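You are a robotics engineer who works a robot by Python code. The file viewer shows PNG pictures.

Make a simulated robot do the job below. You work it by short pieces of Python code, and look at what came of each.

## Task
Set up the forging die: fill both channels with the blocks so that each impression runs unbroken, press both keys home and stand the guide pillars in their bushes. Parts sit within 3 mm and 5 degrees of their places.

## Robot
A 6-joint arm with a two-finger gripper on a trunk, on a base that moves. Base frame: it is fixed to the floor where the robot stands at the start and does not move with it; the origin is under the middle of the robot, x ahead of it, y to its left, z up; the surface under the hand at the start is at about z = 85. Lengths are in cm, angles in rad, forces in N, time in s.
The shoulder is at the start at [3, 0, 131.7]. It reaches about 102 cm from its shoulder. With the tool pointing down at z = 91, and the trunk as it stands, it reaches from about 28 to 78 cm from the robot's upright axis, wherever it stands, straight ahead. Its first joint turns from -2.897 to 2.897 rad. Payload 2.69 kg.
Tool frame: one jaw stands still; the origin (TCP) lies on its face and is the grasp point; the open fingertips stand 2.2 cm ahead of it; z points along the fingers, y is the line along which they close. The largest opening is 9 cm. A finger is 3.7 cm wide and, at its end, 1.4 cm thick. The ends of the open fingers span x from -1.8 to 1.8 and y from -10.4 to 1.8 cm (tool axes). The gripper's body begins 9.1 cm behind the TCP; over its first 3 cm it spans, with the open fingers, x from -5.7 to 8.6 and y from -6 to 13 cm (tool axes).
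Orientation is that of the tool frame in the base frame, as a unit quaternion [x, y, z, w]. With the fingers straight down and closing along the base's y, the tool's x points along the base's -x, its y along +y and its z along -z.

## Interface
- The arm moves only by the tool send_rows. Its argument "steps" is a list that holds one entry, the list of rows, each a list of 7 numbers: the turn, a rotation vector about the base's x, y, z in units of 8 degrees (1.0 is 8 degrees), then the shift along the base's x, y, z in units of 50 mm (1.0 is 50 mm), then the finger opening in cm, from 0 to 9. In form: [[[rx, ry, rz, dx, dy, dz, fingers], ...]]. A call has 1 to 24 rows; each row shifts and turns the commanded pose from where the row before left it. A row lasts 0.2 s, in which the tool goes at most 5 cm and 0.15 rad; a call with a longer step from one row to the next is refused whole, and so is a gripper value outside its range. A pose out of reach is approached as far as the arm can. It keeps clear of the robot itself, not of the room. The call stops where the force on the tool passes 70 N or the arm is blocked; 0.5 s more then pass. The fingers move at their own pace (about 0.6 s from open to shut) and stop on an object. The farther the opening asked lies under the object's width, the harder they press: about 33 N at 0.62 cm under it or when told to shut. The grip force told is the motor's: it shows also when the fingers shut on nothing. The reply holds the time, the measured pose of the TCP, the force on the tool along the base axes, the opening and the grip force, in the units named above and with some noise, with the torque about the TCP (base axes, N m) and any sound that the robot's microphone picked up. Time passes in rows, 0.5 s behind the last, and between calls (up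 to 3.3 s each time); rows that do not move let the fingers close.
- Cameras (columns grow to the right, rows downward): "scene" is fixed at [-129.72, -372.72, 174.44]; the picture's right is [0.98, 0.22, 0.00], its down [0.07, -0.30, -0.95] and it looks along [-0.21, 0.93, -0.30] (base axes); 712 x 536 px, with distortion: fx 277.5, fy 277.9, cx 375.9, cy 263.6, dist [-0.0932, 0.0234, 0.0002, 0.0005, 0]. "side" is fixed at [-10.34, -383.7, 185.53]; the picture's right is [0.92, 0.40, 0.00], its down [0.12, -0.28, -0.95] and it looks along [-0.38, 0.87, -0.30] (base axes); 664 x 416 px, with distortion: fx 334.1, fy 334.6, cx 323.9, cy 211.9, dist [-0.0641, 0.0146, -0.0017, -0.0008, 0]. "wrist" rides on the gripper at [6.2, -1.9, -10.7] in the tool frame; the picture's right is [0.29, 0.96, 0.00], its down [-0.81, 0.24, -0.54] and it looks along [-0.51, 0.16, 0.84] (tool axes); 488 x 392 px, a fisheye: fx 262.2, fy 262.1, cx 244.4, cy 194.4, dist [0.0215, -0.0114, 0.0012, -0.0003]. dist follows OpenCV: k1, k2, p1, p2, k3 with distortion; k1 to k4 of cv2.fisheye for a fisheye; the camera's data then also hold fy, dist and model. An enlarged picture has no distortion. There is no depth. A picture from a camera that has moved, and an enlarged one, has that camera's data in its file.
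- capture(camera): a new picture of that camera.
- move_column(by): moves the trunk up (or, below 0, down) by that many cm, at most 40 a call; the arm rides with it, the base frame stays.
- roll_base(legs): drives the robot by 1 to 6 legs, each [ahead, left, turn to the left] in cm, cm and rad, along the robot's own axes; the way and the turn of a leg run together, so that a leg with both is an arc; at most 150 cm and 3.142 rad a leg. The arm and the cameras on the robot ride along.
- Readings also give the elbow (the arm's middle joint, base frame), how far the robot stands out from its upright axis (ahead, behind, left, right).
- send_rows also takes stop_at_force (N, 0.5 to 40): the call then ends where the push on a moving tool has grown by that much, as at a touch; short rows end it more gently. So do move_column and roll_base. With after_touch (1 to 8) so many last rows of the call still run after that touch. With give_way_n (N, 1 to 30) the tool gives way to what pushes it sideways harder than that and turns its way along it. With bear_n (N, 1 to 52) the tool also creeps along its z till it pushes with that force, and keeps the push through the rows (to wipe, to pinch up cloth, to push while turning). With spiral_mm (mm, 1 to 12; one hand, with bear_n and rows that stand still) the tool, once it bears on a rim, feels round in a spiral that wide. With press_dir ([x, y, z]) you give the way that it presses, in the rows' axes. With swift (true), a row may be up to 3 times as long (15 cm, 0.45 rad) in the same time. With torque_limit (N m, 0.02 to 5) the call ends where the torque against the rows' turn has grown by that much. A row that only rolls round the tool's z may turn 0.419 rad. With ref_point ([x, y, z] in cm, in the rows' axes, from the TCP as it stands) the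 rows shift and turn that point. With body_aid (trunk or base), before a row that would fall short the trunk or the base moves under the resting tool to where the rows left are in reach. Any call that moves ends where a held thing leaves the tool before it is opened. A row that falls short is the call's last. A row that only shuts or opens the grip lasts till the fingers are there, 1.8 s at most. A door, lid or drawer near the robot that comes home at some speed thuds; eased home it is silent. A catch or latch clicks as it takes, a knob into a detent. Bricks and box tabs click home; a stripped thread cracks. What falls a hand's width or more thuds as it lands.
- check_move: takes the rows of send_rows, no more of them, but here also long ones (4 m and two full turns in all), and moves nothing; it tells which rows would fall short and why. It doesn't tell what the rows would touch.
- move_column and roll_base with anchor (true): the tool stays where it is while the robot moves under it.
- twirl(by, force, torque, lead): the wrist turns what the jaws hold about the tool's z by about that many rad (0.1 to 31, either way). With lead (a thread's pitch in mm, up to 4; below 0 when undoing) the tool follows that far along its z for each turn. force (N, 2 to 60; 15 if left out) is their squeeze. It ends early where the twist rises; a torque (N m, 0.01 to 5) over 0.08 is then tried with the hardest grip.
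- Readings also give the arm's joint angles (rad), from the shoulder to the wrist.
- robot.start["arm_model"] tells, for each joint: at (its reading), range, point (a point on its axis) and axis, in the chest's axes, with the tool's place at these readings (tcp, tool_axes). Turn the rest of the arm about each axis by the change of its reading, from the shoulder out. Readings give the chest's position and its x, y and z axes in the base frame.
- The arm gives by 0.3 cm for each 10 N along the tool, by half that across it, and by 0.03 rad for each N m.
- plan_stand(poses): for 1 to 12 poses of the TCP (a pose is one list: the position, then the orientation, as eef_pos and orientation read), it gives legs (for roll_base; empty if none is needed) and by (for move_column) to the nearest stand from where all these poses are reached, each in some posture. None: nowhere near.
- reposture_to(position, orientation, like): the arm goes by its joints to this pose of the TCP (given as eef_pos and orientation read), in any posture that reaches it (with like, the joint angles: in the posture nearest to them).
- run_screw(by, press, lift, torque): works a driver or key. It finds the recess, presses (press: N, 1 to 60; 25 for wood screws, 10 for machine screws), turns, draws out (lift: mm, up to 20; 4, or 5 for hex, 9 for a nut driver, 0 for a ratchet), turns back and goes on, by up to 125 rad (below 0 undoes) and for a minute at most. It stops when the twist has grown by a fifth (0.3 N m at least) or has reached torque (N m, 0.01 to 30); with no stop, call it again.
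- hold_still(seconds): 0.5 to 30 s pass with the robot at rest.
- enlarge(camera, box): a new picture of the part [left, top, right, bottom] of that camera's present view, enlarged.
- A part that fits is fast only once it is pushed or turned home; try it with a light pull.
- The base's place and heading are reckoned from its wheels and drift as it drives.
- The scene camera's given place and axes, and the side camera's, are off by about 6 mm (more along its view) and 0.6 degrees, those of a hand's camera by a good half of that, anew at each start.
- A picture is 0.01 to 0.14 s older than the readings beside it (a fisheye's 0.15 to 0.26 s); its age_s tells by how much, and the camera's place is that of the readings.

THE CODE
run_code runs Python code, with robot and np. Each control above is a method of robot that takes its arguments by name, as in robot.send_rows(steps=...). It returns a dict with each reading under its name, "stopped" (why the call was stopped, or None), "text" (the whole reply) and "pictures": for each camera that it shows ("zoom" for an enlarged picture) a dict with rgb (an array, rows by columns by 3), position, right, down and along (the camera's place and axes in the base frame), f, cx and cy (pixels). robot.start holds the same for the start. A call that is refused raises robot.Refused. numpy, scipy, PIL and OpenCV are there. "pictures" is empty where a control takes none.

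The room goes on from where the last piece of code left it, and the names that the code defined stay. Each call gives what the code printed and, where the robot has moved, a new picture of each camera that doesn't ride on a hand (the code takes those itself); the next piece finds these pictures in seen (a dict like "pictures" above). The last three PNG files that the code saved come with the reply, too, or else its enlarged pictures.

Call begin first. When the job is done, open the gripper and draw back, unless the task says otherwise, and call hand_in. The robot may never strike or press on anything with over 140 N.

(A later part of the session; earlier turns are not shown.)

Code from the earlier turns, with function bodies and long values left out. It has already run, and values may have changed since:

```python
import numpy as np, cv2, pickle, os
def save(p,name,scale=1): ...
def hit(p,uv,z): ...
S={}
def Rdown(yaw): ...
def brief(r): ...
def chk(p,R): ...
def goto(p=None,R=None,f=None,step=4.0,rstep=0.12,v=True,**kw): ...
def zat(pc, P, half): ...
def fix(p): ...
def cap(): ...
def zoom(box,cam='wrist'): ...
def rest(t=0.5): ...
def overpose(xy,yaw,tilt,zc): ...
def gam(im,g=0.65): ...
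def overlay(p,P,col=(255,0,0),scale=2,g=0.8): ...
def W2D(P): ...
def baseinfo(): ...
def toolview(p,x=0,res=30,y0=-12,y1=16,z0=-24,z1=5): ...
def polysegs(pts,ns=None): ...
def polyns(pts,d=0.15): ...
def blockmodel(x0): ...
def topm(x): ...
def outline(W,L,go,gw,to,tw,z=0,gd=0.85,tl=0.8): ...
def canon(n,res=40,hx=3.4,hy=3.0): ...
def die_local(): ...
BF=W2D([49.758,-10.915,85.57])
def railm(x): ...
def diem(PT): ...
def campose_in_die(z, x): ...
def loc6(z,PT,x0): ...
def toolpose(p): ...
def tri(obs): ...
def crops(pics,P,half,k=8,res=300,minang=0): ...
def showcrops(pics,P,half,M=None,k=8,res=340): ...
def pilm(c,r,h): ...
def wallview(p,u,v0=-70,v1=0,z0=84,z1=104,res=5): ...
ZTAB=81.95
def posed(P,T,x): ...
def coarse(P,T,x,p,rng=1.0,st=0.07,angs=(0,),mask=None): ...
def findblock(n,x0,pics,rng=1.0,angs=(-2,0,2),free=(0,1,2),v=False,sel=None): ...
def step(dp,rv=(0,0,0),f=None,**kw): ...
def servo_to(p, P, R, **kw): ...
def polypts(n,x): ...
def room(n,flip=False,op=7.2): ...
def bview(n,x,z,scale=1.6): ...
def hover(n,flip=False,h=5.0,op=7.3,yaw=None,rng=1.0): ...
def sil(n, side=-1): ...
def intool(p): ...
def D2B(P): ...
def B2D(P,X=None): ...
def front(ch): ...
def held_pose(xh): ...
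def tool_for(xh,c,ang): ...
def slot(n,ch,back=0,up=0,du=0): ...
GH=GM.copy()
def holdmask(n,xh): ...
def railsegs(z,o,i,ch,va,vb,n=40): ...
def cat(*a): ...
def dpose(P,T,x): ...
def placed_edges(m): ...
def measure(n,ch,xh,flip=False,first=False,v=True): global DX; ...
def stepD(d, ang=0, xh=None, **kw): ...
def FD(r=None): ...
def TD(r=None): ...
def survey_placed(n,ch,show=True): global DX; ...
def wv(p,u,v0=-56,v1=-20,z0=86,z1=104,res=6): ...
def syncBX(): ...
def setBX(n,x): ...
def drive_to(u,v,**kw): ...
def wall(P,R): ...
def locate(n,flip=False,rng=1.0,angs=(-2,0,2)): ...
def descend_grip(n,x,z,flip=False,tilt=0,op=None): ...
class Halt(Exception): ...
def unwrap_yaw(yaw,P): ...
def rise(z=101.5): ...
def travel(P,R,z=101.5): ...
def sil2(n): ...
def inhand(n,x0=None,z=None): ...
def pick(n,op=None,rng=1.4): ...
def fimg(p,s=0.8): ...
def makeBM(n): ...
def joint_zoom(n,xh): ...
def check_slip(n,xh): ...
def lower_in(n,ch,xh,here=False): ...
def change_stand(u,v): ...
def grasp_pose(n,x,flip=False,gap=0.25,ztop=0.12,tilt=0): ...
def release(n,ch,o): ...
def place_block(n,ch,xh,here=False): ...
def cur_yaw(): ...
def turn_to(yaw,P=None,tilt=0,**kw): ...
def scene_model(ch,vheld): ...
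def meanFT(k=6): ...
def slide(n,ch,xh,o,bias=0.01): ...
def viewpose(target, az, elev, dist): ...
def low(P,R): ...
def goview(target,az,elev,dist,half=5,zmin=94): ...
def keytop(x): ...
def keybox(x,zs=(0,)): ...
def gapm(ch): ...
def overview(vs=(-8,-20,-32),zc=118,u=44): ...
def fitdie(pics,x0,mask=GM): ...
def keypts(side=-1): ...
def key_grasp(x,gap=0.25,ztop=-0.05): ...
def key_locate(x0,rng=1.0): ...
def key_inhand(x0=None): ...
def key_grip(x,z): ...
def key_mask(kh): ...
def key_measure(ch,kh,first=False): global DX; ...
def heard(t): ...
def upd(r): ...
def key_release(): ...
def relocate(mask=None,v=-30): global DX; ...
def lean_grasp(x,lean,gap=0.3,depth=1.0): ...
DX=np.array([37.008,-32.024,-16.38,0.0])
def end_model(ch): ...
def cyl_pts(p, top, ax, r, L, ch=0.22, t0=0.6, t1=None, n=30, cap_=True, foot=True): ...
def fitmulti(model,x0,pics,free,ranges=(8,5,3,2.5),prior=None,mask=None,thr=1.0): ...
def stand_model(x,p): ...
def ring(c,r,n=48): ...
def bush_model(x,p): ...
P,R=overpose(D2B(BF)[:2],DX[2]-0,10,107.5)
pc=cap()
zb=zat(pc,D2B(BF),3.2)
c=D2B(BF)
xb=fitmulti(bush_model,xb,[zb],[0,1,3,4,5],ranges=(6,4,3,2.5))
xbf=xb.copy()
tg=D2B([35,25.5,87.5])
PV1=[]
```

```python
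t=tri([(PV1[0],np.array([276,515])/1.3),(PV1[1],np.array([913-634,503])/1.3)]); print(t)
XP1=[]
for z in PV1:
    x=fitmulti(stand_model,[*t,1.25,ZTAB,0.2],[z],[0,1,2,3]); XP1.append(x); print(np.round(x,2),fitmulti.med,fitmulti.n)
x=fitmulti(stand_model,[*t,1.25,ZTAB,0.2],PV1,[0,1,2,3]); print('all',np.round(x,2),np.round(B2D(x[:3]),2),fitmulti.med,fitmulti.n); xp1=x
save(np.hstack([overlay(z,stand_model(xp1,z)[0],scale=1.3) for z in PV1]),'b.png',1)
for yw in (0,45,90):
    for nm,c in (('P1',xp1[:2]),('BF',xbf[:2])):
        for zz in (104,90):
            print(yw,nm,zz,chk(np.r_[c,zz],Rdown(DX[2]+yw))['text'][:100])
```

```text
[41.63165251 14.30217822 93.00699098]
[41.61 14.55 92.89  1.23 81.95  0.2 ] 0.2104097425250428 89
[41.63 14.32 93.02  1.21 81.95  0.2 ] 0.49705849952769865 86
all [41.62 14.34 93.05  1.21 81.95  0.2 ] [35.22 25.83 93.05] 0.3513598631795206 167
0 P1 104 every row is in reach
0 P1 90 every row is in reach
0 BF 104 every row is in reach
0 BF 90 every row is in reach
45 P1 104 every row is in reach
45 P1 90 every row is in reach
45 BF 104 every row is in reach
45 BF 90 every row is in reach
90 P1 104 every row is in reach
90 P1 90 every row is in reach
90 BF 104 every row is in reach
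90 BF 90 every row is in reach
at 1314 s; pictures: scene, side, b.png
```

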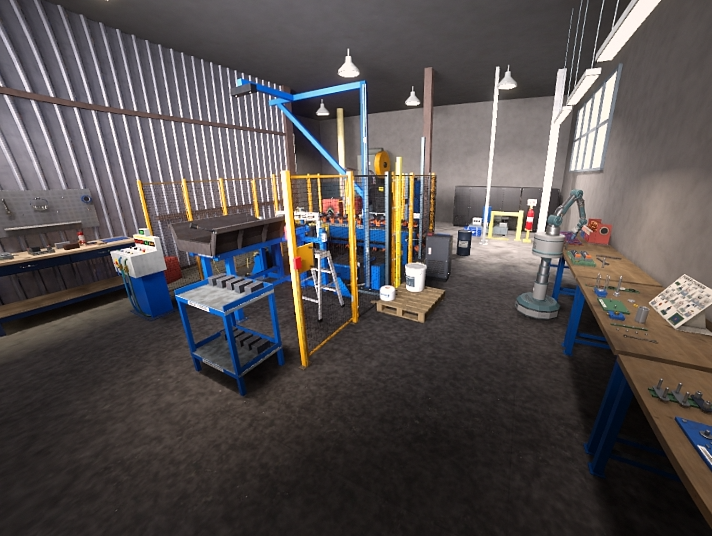

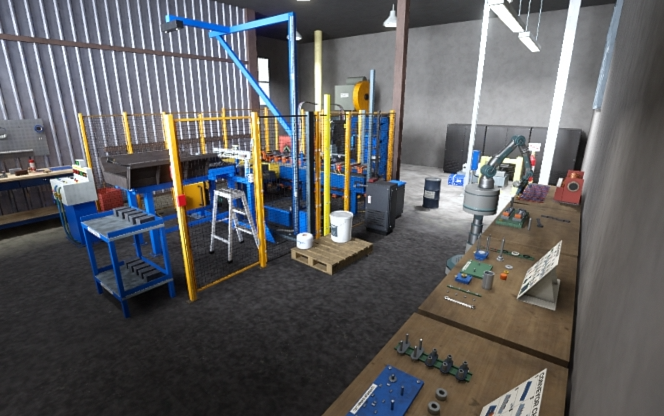

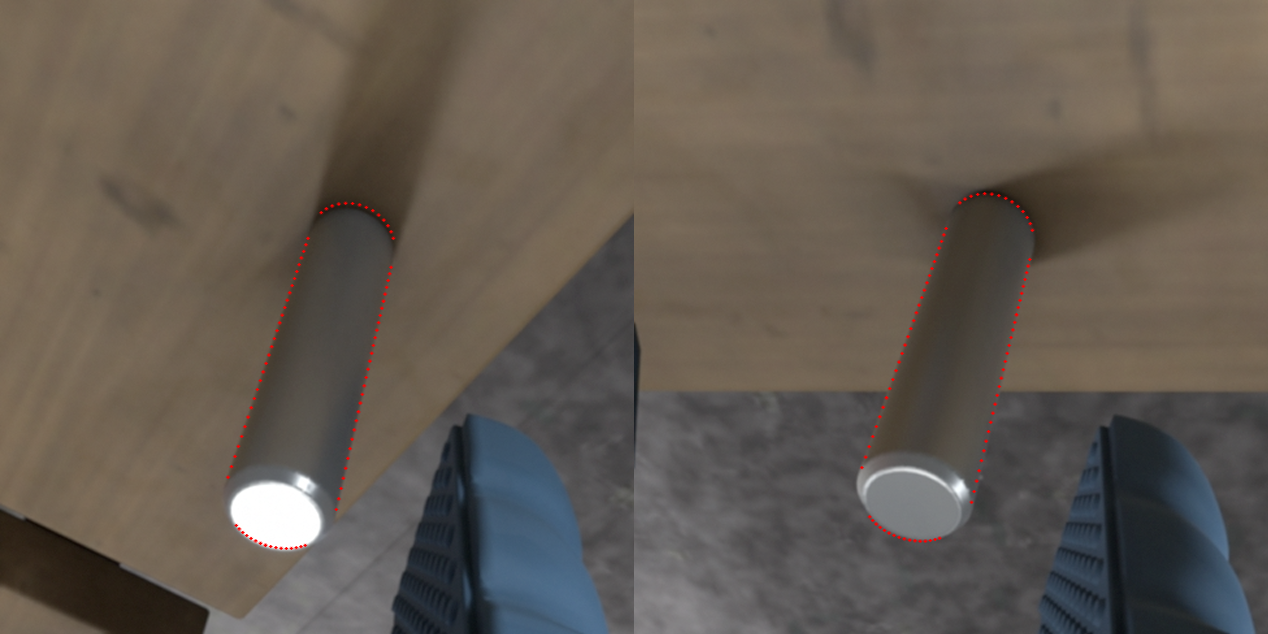

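```python
PL=11.0; PR={'P1':1.24,'P2':0.99}
def pil_grasp(c,r,yaw,gap,z):
    R=Rdown(yaw); return np.array([c[0],c[1],z])+R[:,1]*(r+gap),R
def pil_locate(c,r,free=(0,1),t0=0.6):
    rest(); pc=cap(); z=zat(pc,np.r_[c[:2],88.5],5.5)
    x=fitmulti(stand_model,[c[0],c[1],ZTAB+PL,r,ZTAB,0.2],[z],[0,1],ranges=(14,8),mask=GH)
    x=fitmulti(stand_model,x,[z],list(free),ranges=(5,3,2.5),mask=GH)
    tp,tR=toolpose(pc); q=tR.T@(np.r_[x[:2],tp[2]]-tp)
    print('pillar',np.round(x,2),'in tool',np.round(q[:2],2),'gap %.2f'%(-q[1]-r),'top z %.2f'%(tp[2]-x[2]),'med %.2f n %d'%(fitmulti.med,fitmulti.n))
    return x,z,q,overlay(z,stand_model(x,z)[0],scale=1.3,g=0.7)
yw=DX[2]+45; r1=PR['P1']
P,R=pil_grasp(xp1,r1,yw,0.6,97.0)
rise(102); travel(P,R,z=102); goto(P,R,f=4.4,step=1.5)
x,z,q,im=pil_locate(xp1,r1,free=(0,1,2)); save(im,'b.png',1); pc=cap(); save(gam(pc['rgb'],0.8),'a.png',1.5)
```

```text
p=[ 40.74  16.14 101.96] yaw=28.8 F=[-0.5, 0.8, -0.6] T=[0.02, 0.03, 0.01] w=5.76 g=0.0 stop=None
p=[40.85 15.73 96.9 ] yaw=28.2 F=[0.3, -0.2, -0.1] T=[0.0, 0.02, 0.01] w=4.44 g=0.1 stop=None
pillar [41.63 14.46 93.08  1.24 81.95  0.2 ] in tool [-0.02 -1.5 ] gap 0.26 top z 3.82 med 0.28 n 81
at 1320 s; pictures: scene, side, b.png, a.png
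```

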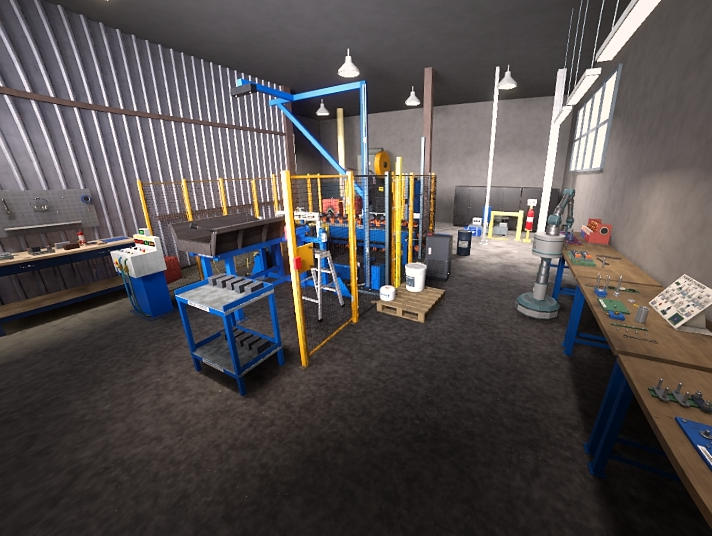

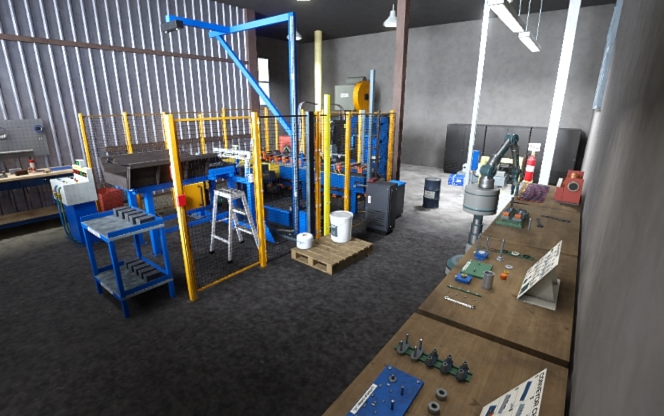

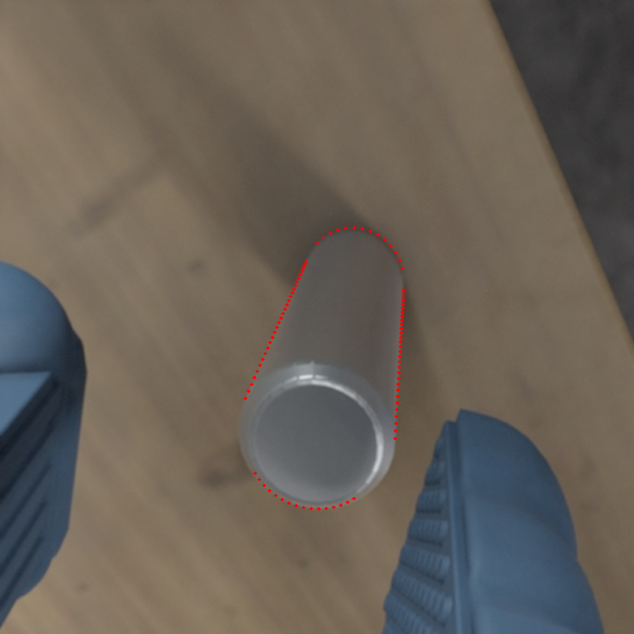

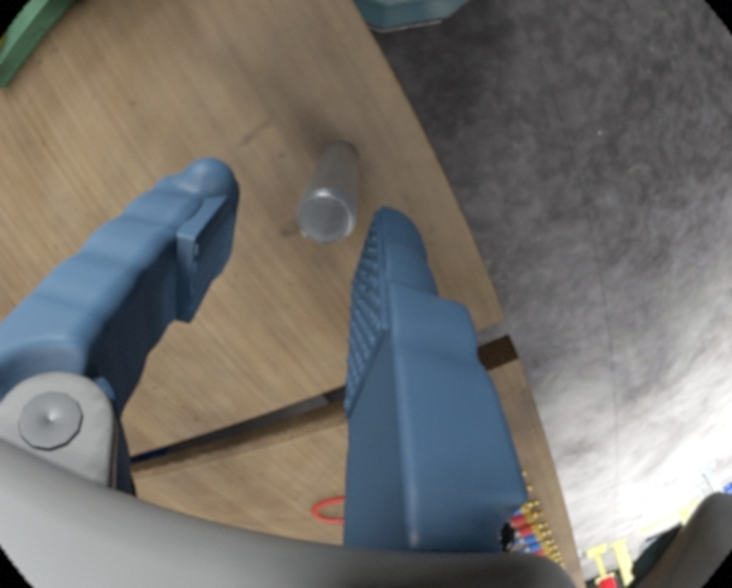

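```python
R=S['R'].copy()
step(R[:,1]*(0.6-(-q[1]-r1))+R[:,0]*q[0])
r=step([0,0,-3.0],step=0.5,stop_at_force=3); print(brief(r))
x,z,q,ima=pil_locate(x,r1)
if r['stopped'] or not 0.35<-q[1]-r1<0.9: raise Halt('check')
r=step([0,0,-3.8],step=0.5,stop_at_force=3); print(brief(r))
x,z,q,im=pil_locate(x,r1,free=(0,1,2)); save(np.hstack([ima,im]),'b.png',1)
```

```text
p=[40.47 16.04 93.87] yaw=28.5 F=[-0.4, -0.4, 0.0] T=[-0.02, 0.0, 0.03] w=4.44 g=0.2 stop=None
pillar [41.64 14.59 92.95  1.24 81.95  0.2 ] in tool [-0.09 -1.84] gap 0.60 top z 1.06 med 0.46 n 82
p=[40.52 16.15 90.03] yaw=28.5 F=[0.4, 1.0, 0.2] T=[-0.02, 0.0, 0.0] w=4.44 g=0.2 stop=None
pillar [41.7  14.51 92.81  1.24 81.95  0.2 ] in tool [-0.12 -1.87] gap 0.63 top z -2.73 med 0.25 n 78
at 1326 s; pictures: scene, side, b.png
```

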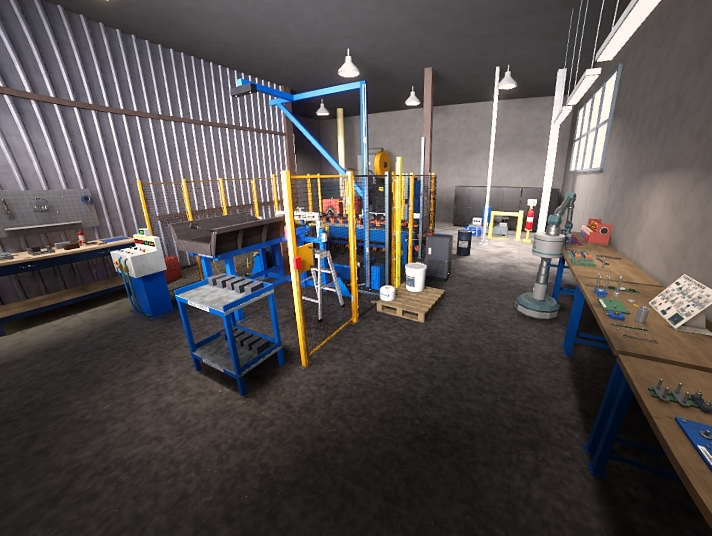

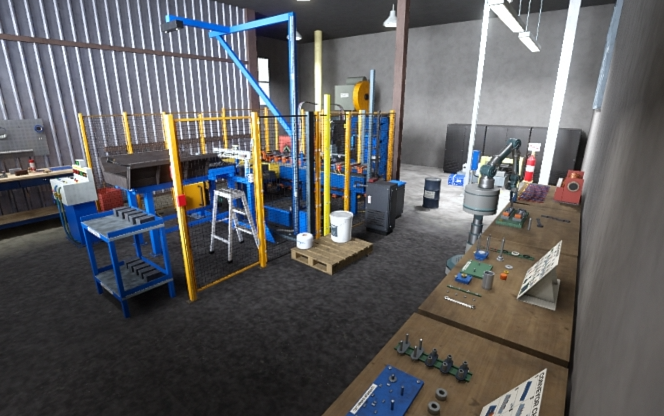

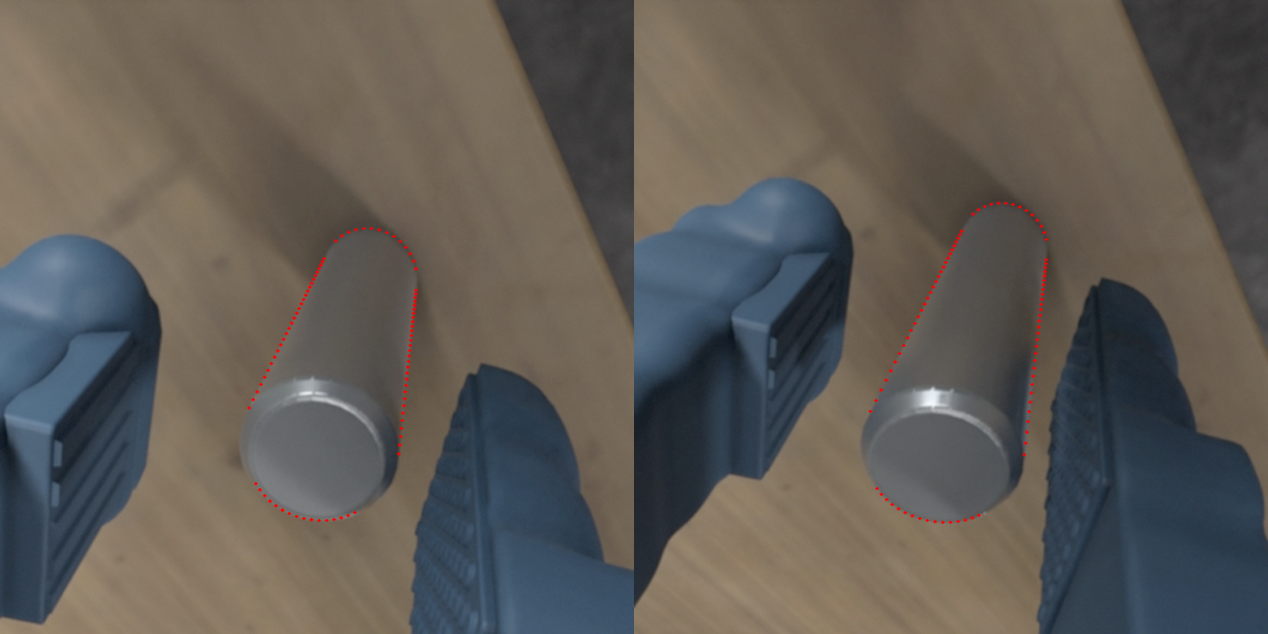

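```python
R=S['R'].copy()
step(R[:,1]*(0.1-(-q[1]-r1))+R[:,0]*q[0]+np.array([0,0,-0.2]),step=0.15)
x,z,q,ima=pil_locate(x,r1)
step([0,0,0],f=3.6,nmin=2); r=step([0,0,0],f=3.2,nmin=2); print(brief(r))
x,z,q,im=pil_locate(x,r1); save(np.hstack([ima,im]),'b.png',1)
```

```text
pillar [41.57 14.48 92.95  1.24 81.95  0.2 ] in tool [ 0.13 -1.38] gap 0.14 top z -3.07 med 0.48 n 67
p=[40.92 15.81 89.89] yaw=28.4 F=[-0.4, 0.6, 0.3] T=[-0.01, -0.04, 0.01] w=3.22 g=0.1 stop=None
pillar [41.58 14.48 92.95  1.24 81.95  0.2 ] in tool [ 0.07 -1.38] gap 0.14 top z -2.95 med 0.25 n 70
at 1329 s; pictures: scene, side, b.png
```

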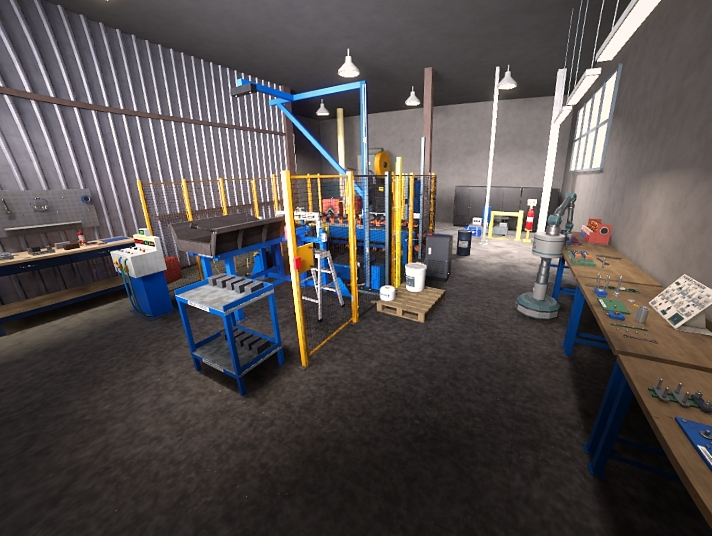

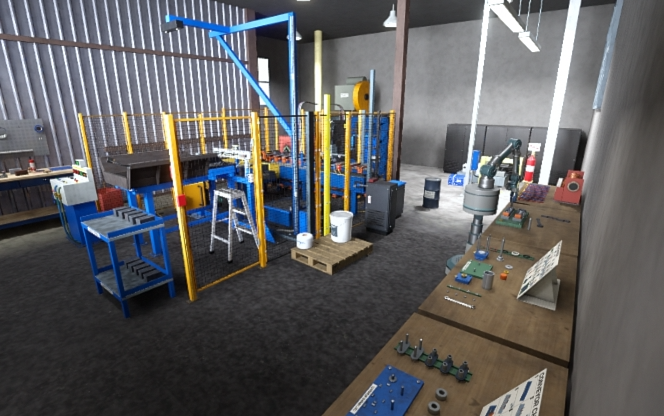

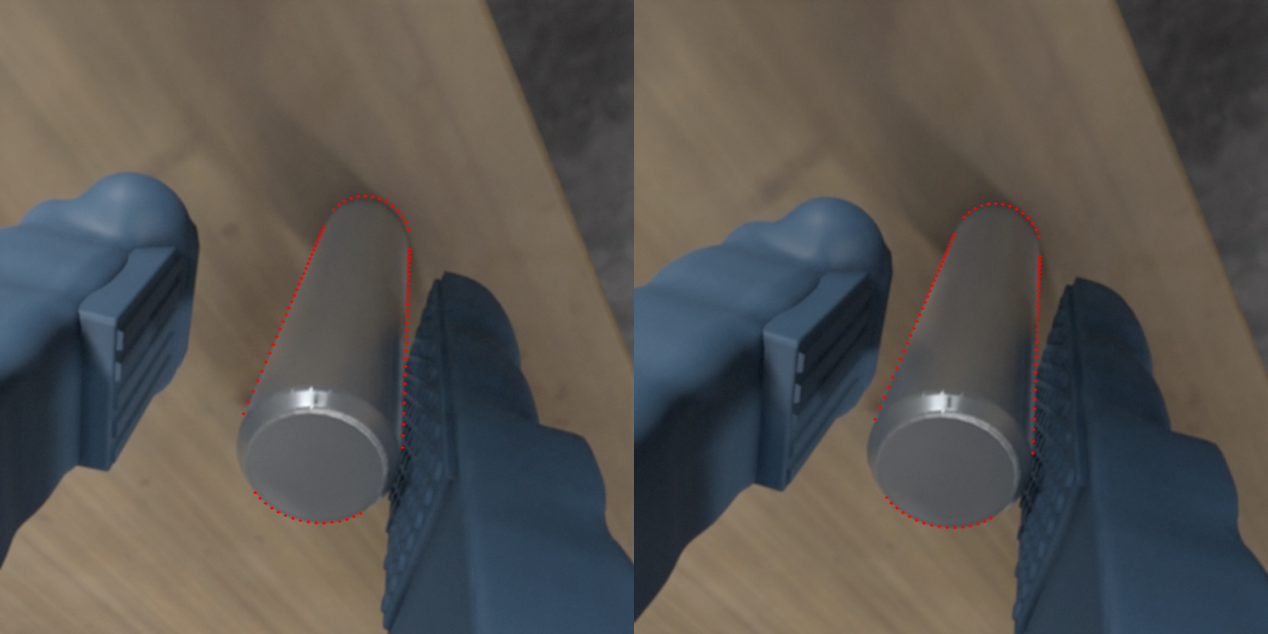

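```python
PBOX=[160,105,280,245]
def hand_model_for(r):
    def m(x,p):
        top=np.array(x[:3]); d=np.array([x[3]-x[0],x[4]-x[1],-PL]); ax=d/np.linalg.norm(d)
        P,T=cyl_pts(p,top,ax,x[5],PL,ch=0.2,t0=0.6)
        c=np.array(p['position'],float); e1=c-top; e1-=ax*(e1@ax); e1/=np.linalg.norm(e1); e2=np.cross(ax,e1)
        th=np.radians(np.r_[np.linspace(-110,-25,10),np.linspace(25,110,10)])[:,None]
        return cat((P,T),(top+(x[5]-0.2)*(np.cos(th)*e1+np.sin(th)*e2),-np.sin(th)*e1+np.cos(th)*e2))
    return m
def pil_inhand(x0,r,free=(0,1,3,4),ranges=(9,5,3,2.5)):
    zz=zoom(PBOX); qq=intool(zz); m=hand_model_for(r)
    x=fitmulti(m,x0,[qq],list(free),ranges=ranges)
    print('in hand top',np.round(x[:3],2),'foot',np.round(x[3:5],2),'r %.2f tilt'%x[5],np.round(np.degrees((x[3:5]-x[:2])/PL),2),'med %.2f n %d'%(fitmulti.med,fitmulti.n))
    return x,overlay(qq,m(x,qq)[0],scale=1.3,g=0.7)
step(-S['R'][:,1]*0.08)
rest()
ph0,ima=pil_inhand([-0.07,-1.3,3.0,-0.07,-1.3,r1],r1)
ph0b,ima=pil_inhand(ph0,r1,free=(0,1,2,3,4,5))
r=step([0,0,0],f=2.85,nmin=2); print(brief(r))
r=step([0,0,0],f=1.3,nmin=4); print(brief(r)); rest(); print(FD())
ph,im=pil_inhand(ph0,r1); save(np.hstack([ima,im]),'b.png',1)
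```

```text
in hand top [-0.07 -1.23  3.  ] foot [ 0.05 -1.27] r 1.24 tilt [ 0.6  -0.17] med 0.26 n 102
in hand top [-0.04 -1.23  2.96] foot [ 0.07 -1.26] r 1.25 tilt [ 0.55 -0.14] med 0.23 n 102
p=[41.04 15.78 89.93] yaw=28.4 F=[0.4, 0.2, 0.0] T=[-0.02, 0.02, 0.0] w=2.83 g=0.1 stop=None
p=[41.08 15.73 89.88] yaw=28.4 F=[-0.3, -1.0, 1.6] T=[-0.14, -0.07, 0.0] w=2.42 g=33.0 stop=None
[ 0.3 -1.4  0.9]
in hand top [-0.11 -1.17  3.  ] foot [-0.01 -1.17] r 1.24 tilt [ 0.48 -0.02] med 0.39 n 101
at 1333 s; pictures: scene, side, b.png
```

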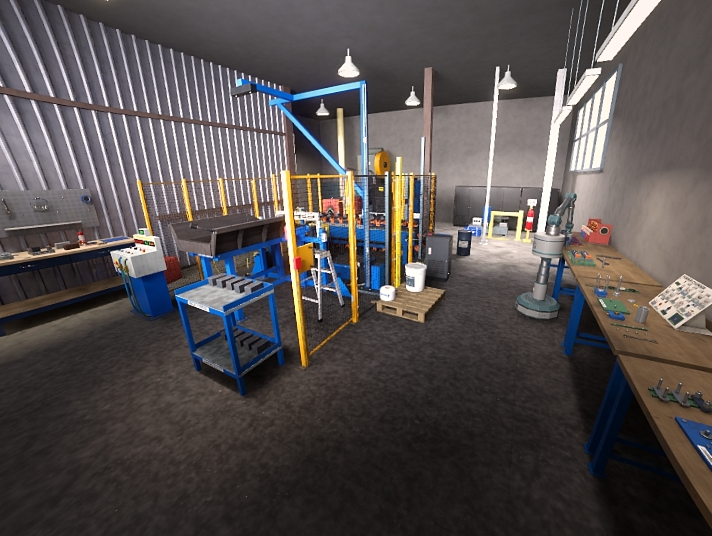

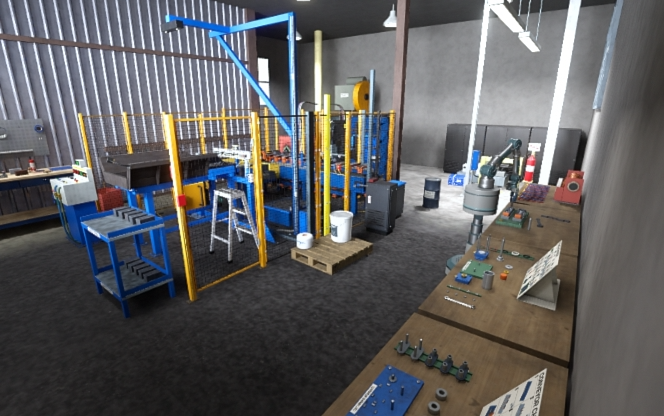

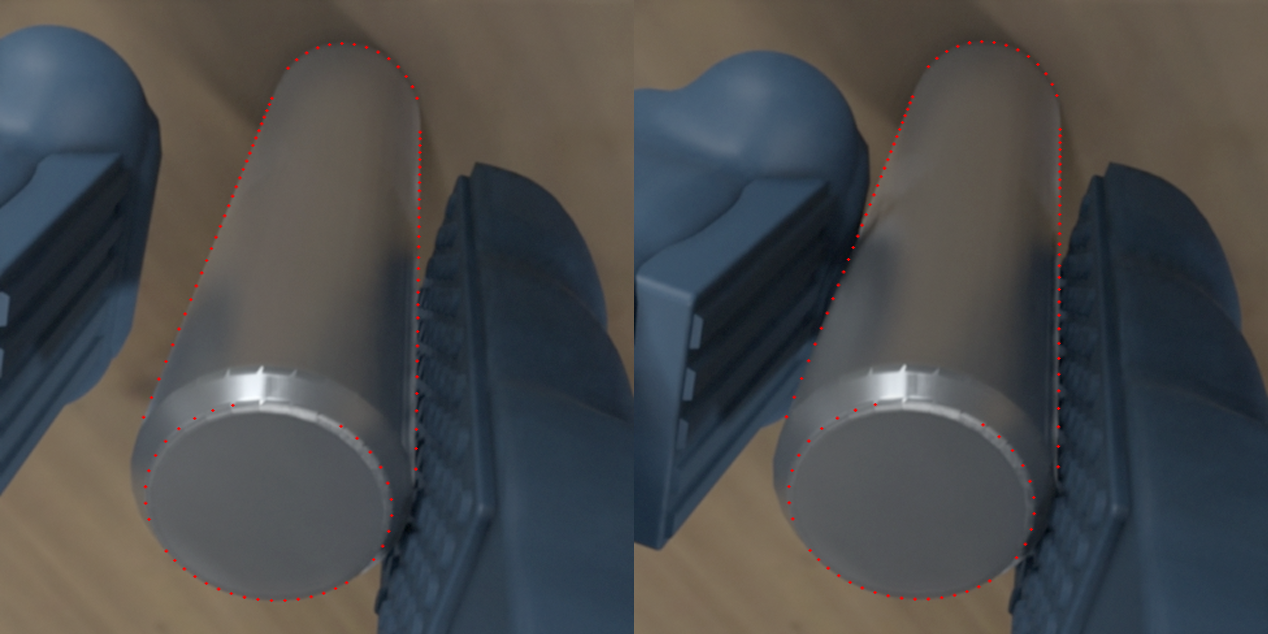

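```python
r=step([0,0,1.0],step=0.3); rest(); print(brief(r),FD())
ph,ima=pil_inhand(ph,r1)
r=step([0,0,6.0],step=1.2); rest(); print(brief(r),FD())
ph,im=pil_inhand(ph,r1); save(np.hstack([ima,im]),'b.png',1)
```

```text
p=[40.92 15.71 90.95] yaw=28.4 F=[-0.7, 0.0, -5.0] T=[-0.01, 0.04, -0.02] w=2.42 g=32.4 stop=None [-0.1 -0.1 -3.8]
in hand top [-0.1  -1.16  3.  ] foot [-0.02 -1.17] r 1.24 tilt [ 0.42 -0.02] med 0.26 n 99
p=[40.76 15.63 97.02] yaw=28.4 F=[-0.4, 0.0, -2.8] T=[0.06, 0.03, 0.01] w=2.42 g=33.1 stop=None [ 0.2  0.2 -4.3]
in hand top [-0.11 -1.17  3.  ] foot [ 0.   -1.17] r 1.24 tilt [0.59 0.03] med 0.42 n 99
at 1336 s; pictures: scene, side, b.png
```

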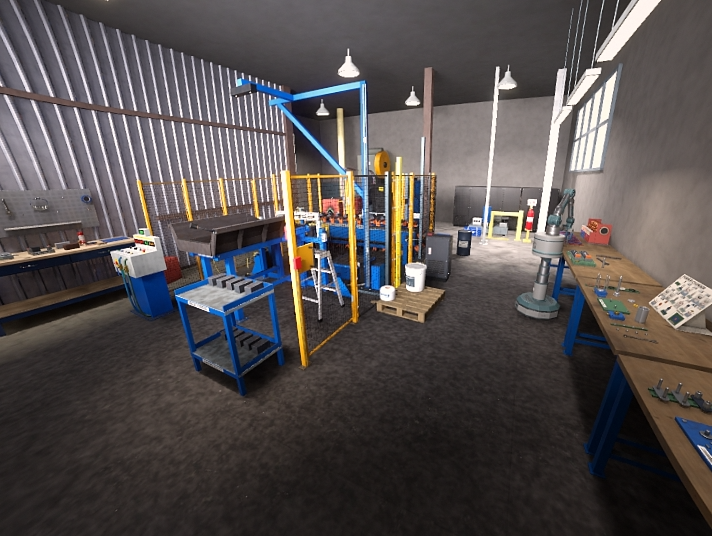

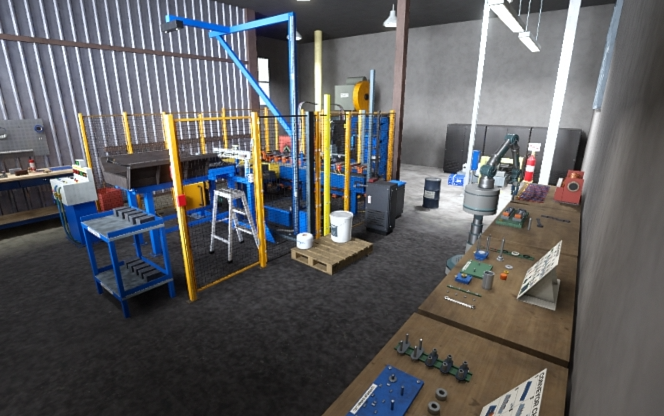

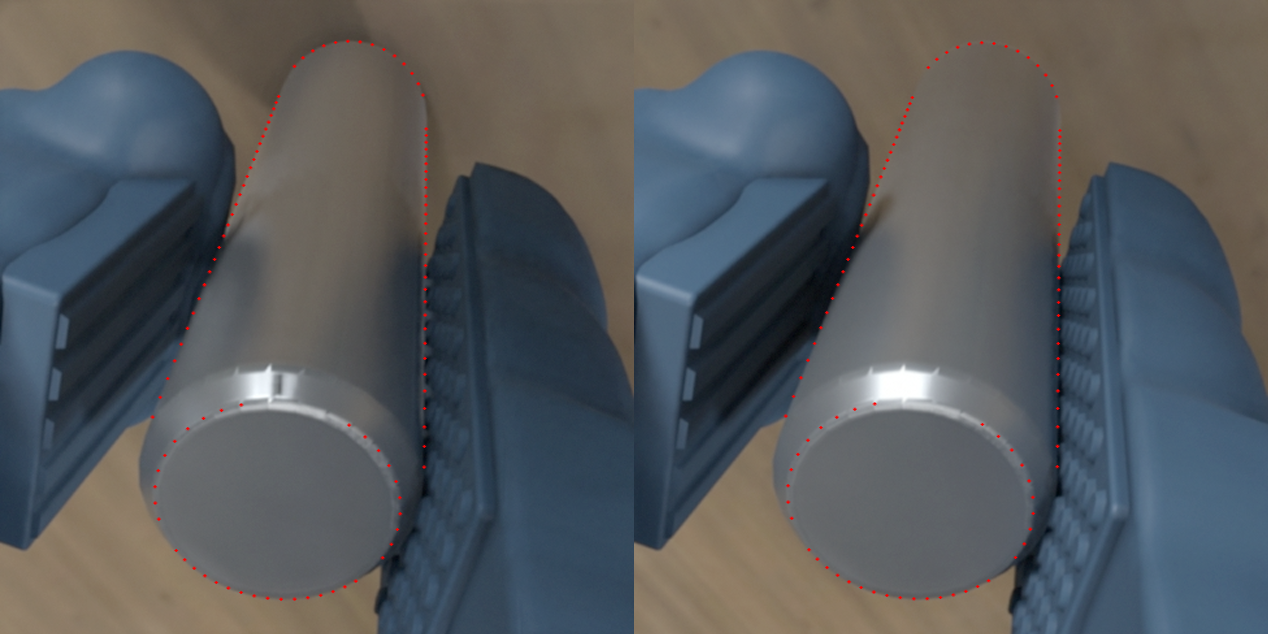

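```python
def pil_tool(c,foot,yaw,ztcp):
    R=Rdown(yaw); return np.array([c[0],c[1],ztcp])-R@np.array([-foot[0],foot[1],0]),R
foot=np.array([-0.08,-1.17])
P,R=pil_tool(xbf,foot,yw,85.55+8+3.0)
rise(101); r=goto([P[0],P[1],101],R,step=2.5); goto(P,R,step=1.2,stop_at_force=5); rest()
pc=cap(); zz=zoom([150,70,290,210]); save(gam(pc['rgb'],0.8),'a.png',2); 
save(overlay(zz,bush_model(xbf,zz)[0],scale=2,g=0.7),'b.png',1)
```

```text
p=[ 49.23 -12.36 101.13] yaw=28.4 F=[0.4, 0.6, -4.5] T=[0.09, 0.02, -0.01] w=2.42 g=33.2 stop=None
p=[ 49.44 -12.35  96.58] yaw=28.5 F=[-0.3, 0.1, -4.7] T=[0.07, 0.01, 0.03] w=2.42 g=32.8 stop=None
at 1343 s; pictures: scene, side, a.png, b.png
```

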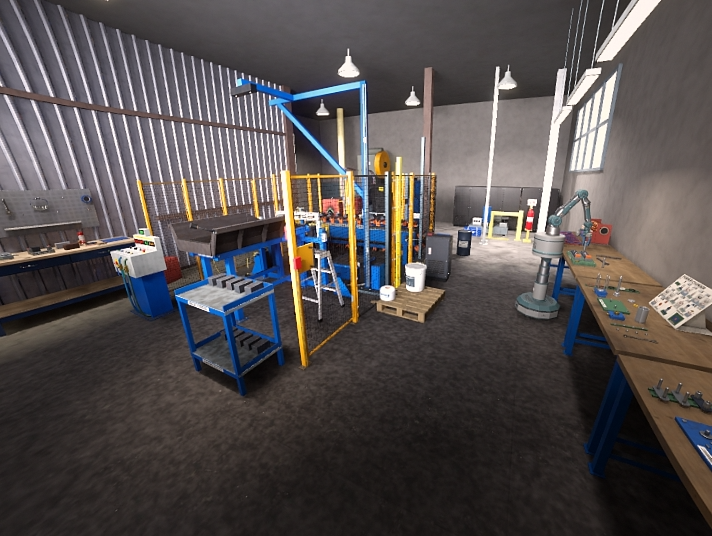

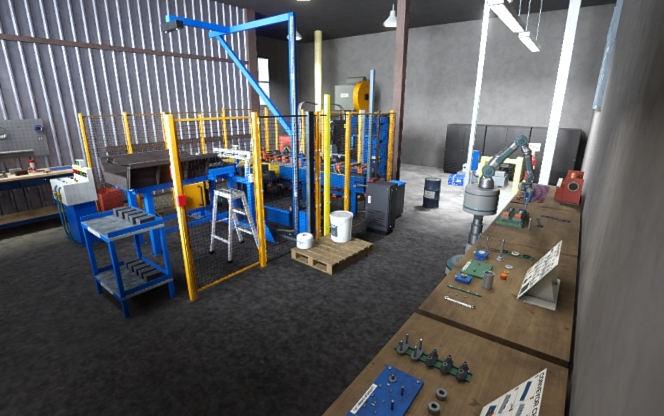

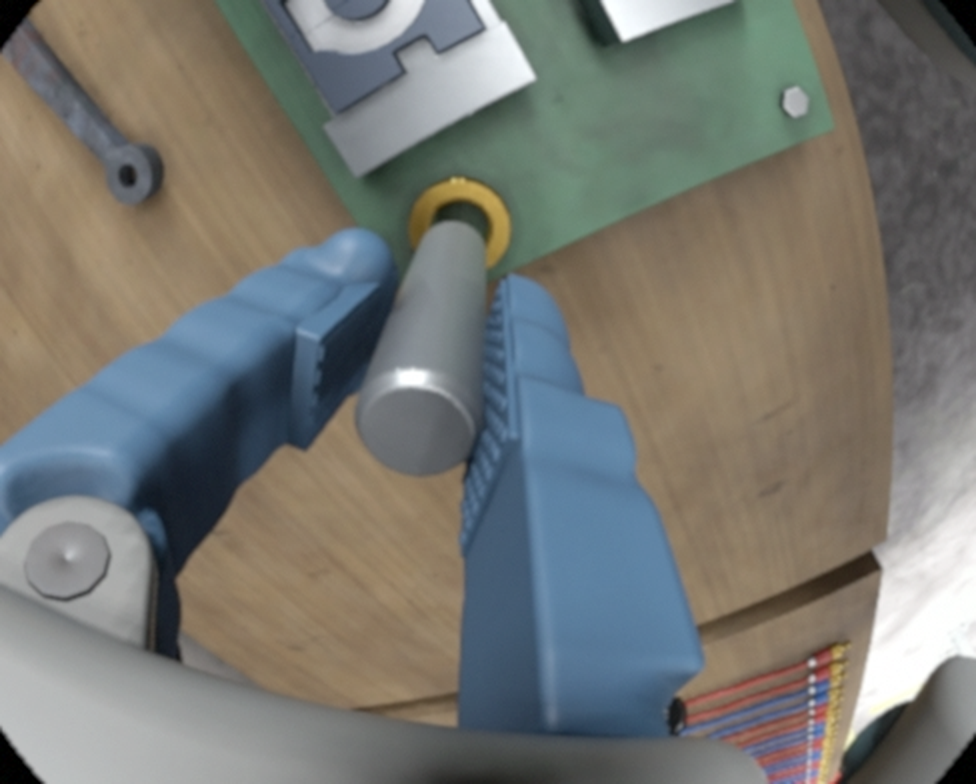

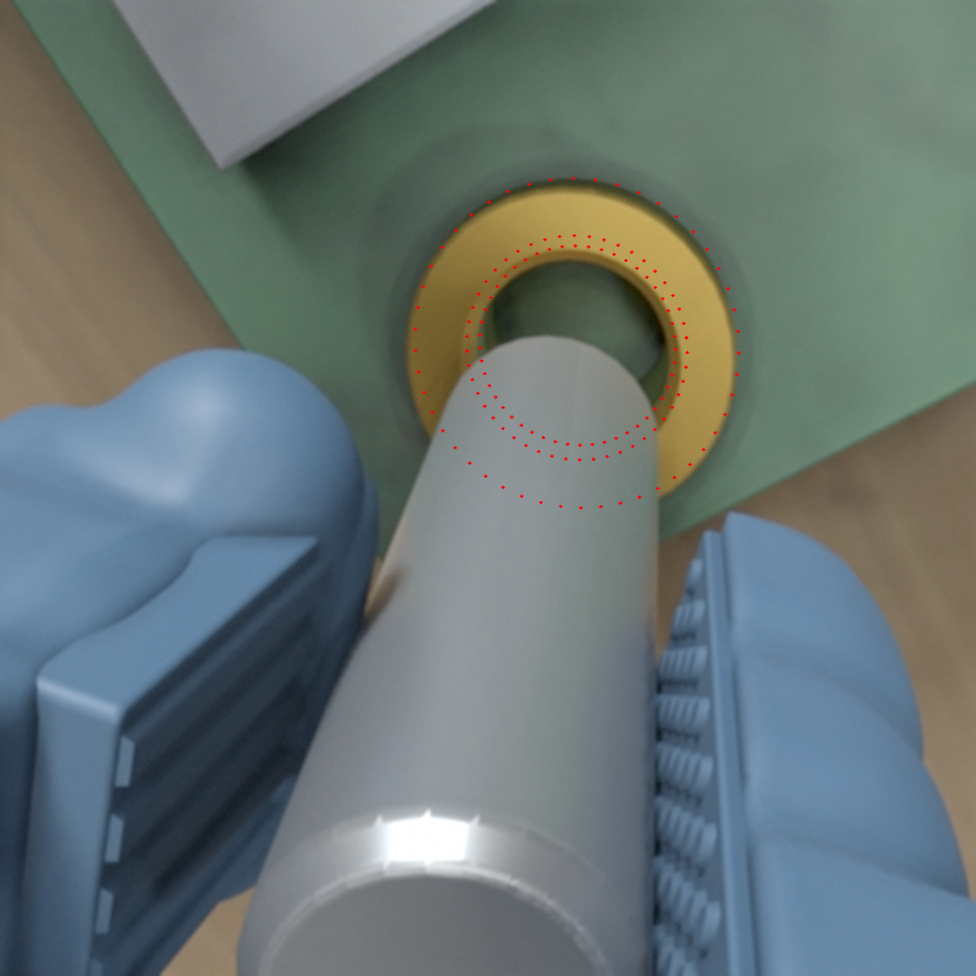

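```python
def arc_model(x,p):
    c=np.array(p['position'],float)-x[:3]; a0=np.arctan2(c[1],c[0]); out=[]
    for rr,zz,half in ((x[3],x[2],100),(x[5],x[2]-0.15,arc_model.h)):
        if half<=0: continue
        th=a0+np.radians(np.linspace(-half,half,30)); out.append((np.c_[x[0]+rr*np.cos(th),x[1]+rr*np.sin(th),np.full(30,zz)],np.c_[-np.sin(th),np.cos(th),np.zeros(30)]))
    return cat(*out)
def pil_measure(xb,ph,r,inner=60,bias=0.08):
    rest(); pc=cap(); zz=zoom([170,80,280,190]); arc_model.h=inner
    x=fitmulti(arc_model,xb,[zz],[0,1],ranges=(12,7,4,3)); med,n=fitmulti.med,fitmulti.n
    ph,im2=pil_inhand(ph,r,ranges=(5,3,2.5))
    tp,tR=toolpose(pc); ft=tp+tR@np.array([-(ph[3]-bias),ph[4],PL-ph[2]])
    d=np.r_[x[:2]-ft[:2],0]; up=ft[2]-x[2]
    print('bush',np.round(x[:2],2),'offset in tool',np.round((tR.T@d)[:2],2),'up %.2f'%up,'tool tilt',np.round(np.degrees(tR[:2,2]),2),'med %.2f n %d'%(med,n),'F',FD())
    return x,ph,d,up,np.hstack([overlay(zz,arc_model(x,zz)[0],scale=1.3,g=0.7),im2])
xb,ph,d,up,ima=pil_measure(xbf,ph,r1)
r=step(d+[0,0,1.0-up],step=0.5,stop_at_force=4); print(brief(r))
xb,ph,d,up,im=pil_measure(xb,ph,r1,inner=50); save(np.vstack([ima,im]),'b.png',1)
```

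```text
in hand top [-0.1  -1.18  3.  ] foot [-0.02 -1.16] r 1.24 tilt [0.41 0.08] med 0.26 n 103
bush [ 49.94 -13.33] offset in tool [0.   0.04] up 3.05 tool tilt [ 0.23 -0.33] med 0.24 n 60 F [-0.3  0.1 -4. ]
p=[ 49.4  -12.21  94.59] yaw=28.6 F=[0.1, -1.0, -5.0] T=[0.08, -0.03, 0.0] w=2.42 g=33.3 stop=None
in hand top [-0.1  -1.18  3.  ] foot [-0.02 -1.16] r 1.24 tilt [0.43 0.08] med 0.22 n 102
bush [ 49.81 -13.46] offset in tool [ 0.16 -0.02] up 0.97 tool tilt [ 0.21 -0.29] med 0.71 n 42 F [-0.4 -0.3 -4.5]
at 1346 s; pictures: scene, side, b.png
```

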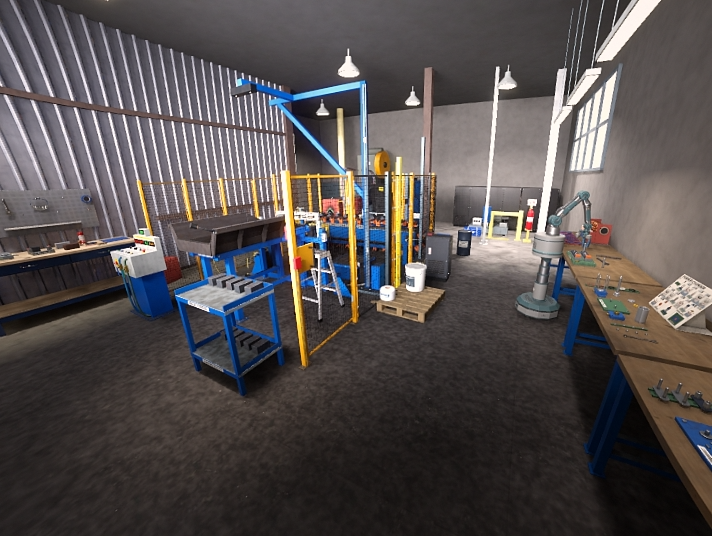

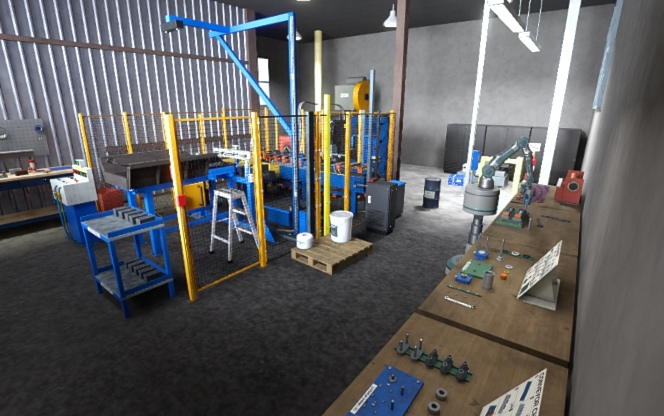

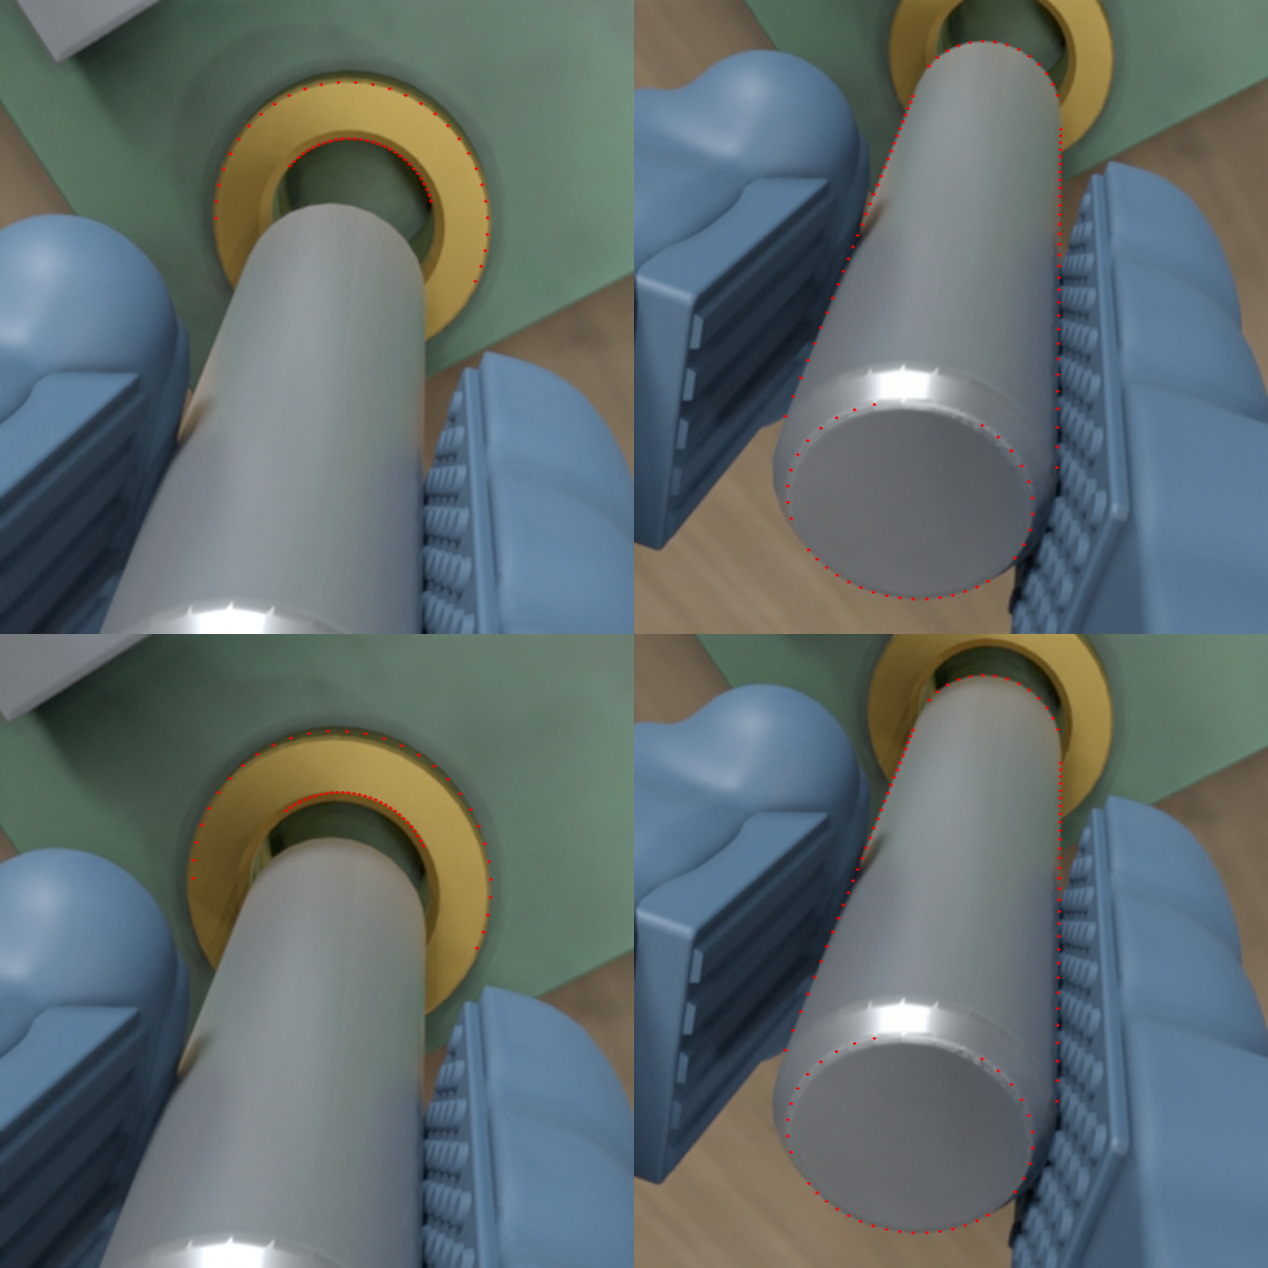

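```python
def pil_measure(xb,ph,r,inner=60,bias=0.08):
    rest(); pc=cap(); zz=zoom([170,80,280,190]); arc_model.h=inner; tp,tR=toolpose(pc); best=None
    for s in (-0.2,0,0.2):
        x0=xb.copy(); x0[:2]+=tR[:2,0]*s
        x=fitmulti(arc_model,x0,[zz],[0,1],ranges=(12,7,4,3)); sc=fitmulti.n/(0.3+fitmulti.med)
        if best is None or sc>best[0]: best=(sc,x,fitmulti.med,fitmulti.n)
    _,x,med,n=best
    ph,im2=pil_inhand(ph,r,ranges=(5,3,2.5))
    ft=tp+tR@np.array([-(ph[3]-bias),ph[4],PL-ph[2]])
    d=np.r_[x[:2]-ft[:2],0]; up=ft[2]-x[2]
    print('bush',np.round(x[:2],2),'offset in tool',np.round((tR.T@d)[:2],2),'up %.2f'%up,'tool tilt',np.round(np.degrees(tR[:2,2]),2),'med %.2f n %d'%(med,n),'F',FD())
    return x,ph,d,up,np.hstack([overlay(zz,arc_model(x,zz)[0],scale=1.3,g=0.7),im2])
xb,ph,d,up,ima=pil_measure(xb,ph,r1,inner=50)
xb,ph,d2,up2,ima=pil_measure(xb,ph,r1,inner=50)
d=(d+d2)/2; up=(up+up2)/2
if np.linalg.norm(d)>0.12: save(ima,'b.png',1); raise Halt('offset')
step(d); r=step([0,0,-up-0.5],step=0.12,stop_at_force=3); print(brief(r))
xb,ph,d,up,im=pil_measure(xb,ph,r1,inner=0); save(np.vstack([ima,im]),'b.png',1)
```

```text
in hand top [-0.1  -1.17  3.  ] foot [-0.02 -1.16] r 1.24 tilt [0.42 0.07] med 0.23 n 101
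bush [ 49.81 -13.47] offset in tool [ 0.17 -0.02] up 0.97 tool tilt [ 0.21 -0.29] med 0.70 n 45 F [-0.3  0.1 -4. ]
in hand top [-0.1  -1.17  3.  ] foot [-0.02 -1.16] r 1.24 tilt [0.43 0.06] med 0.24 n 102
bush [ 49.81 -13.46] offset in tool [ 0.16 -0.02] up 0.97 tool tilt [ 0.21 -0.29] med 0.67 n 42 F [ 0.   0.  -4.2]
Traceback (most recent call last):
  File "code126", line 16, in <module>
    if np.linalg.norm(d)>0.12: save(ima,'b.png',1); raise Halt('offset')
                                                    ^^^^^^^^^^^^^^^^^^^^
Halt: offset
at 1347 s; pictures: scene, side, b.png
```

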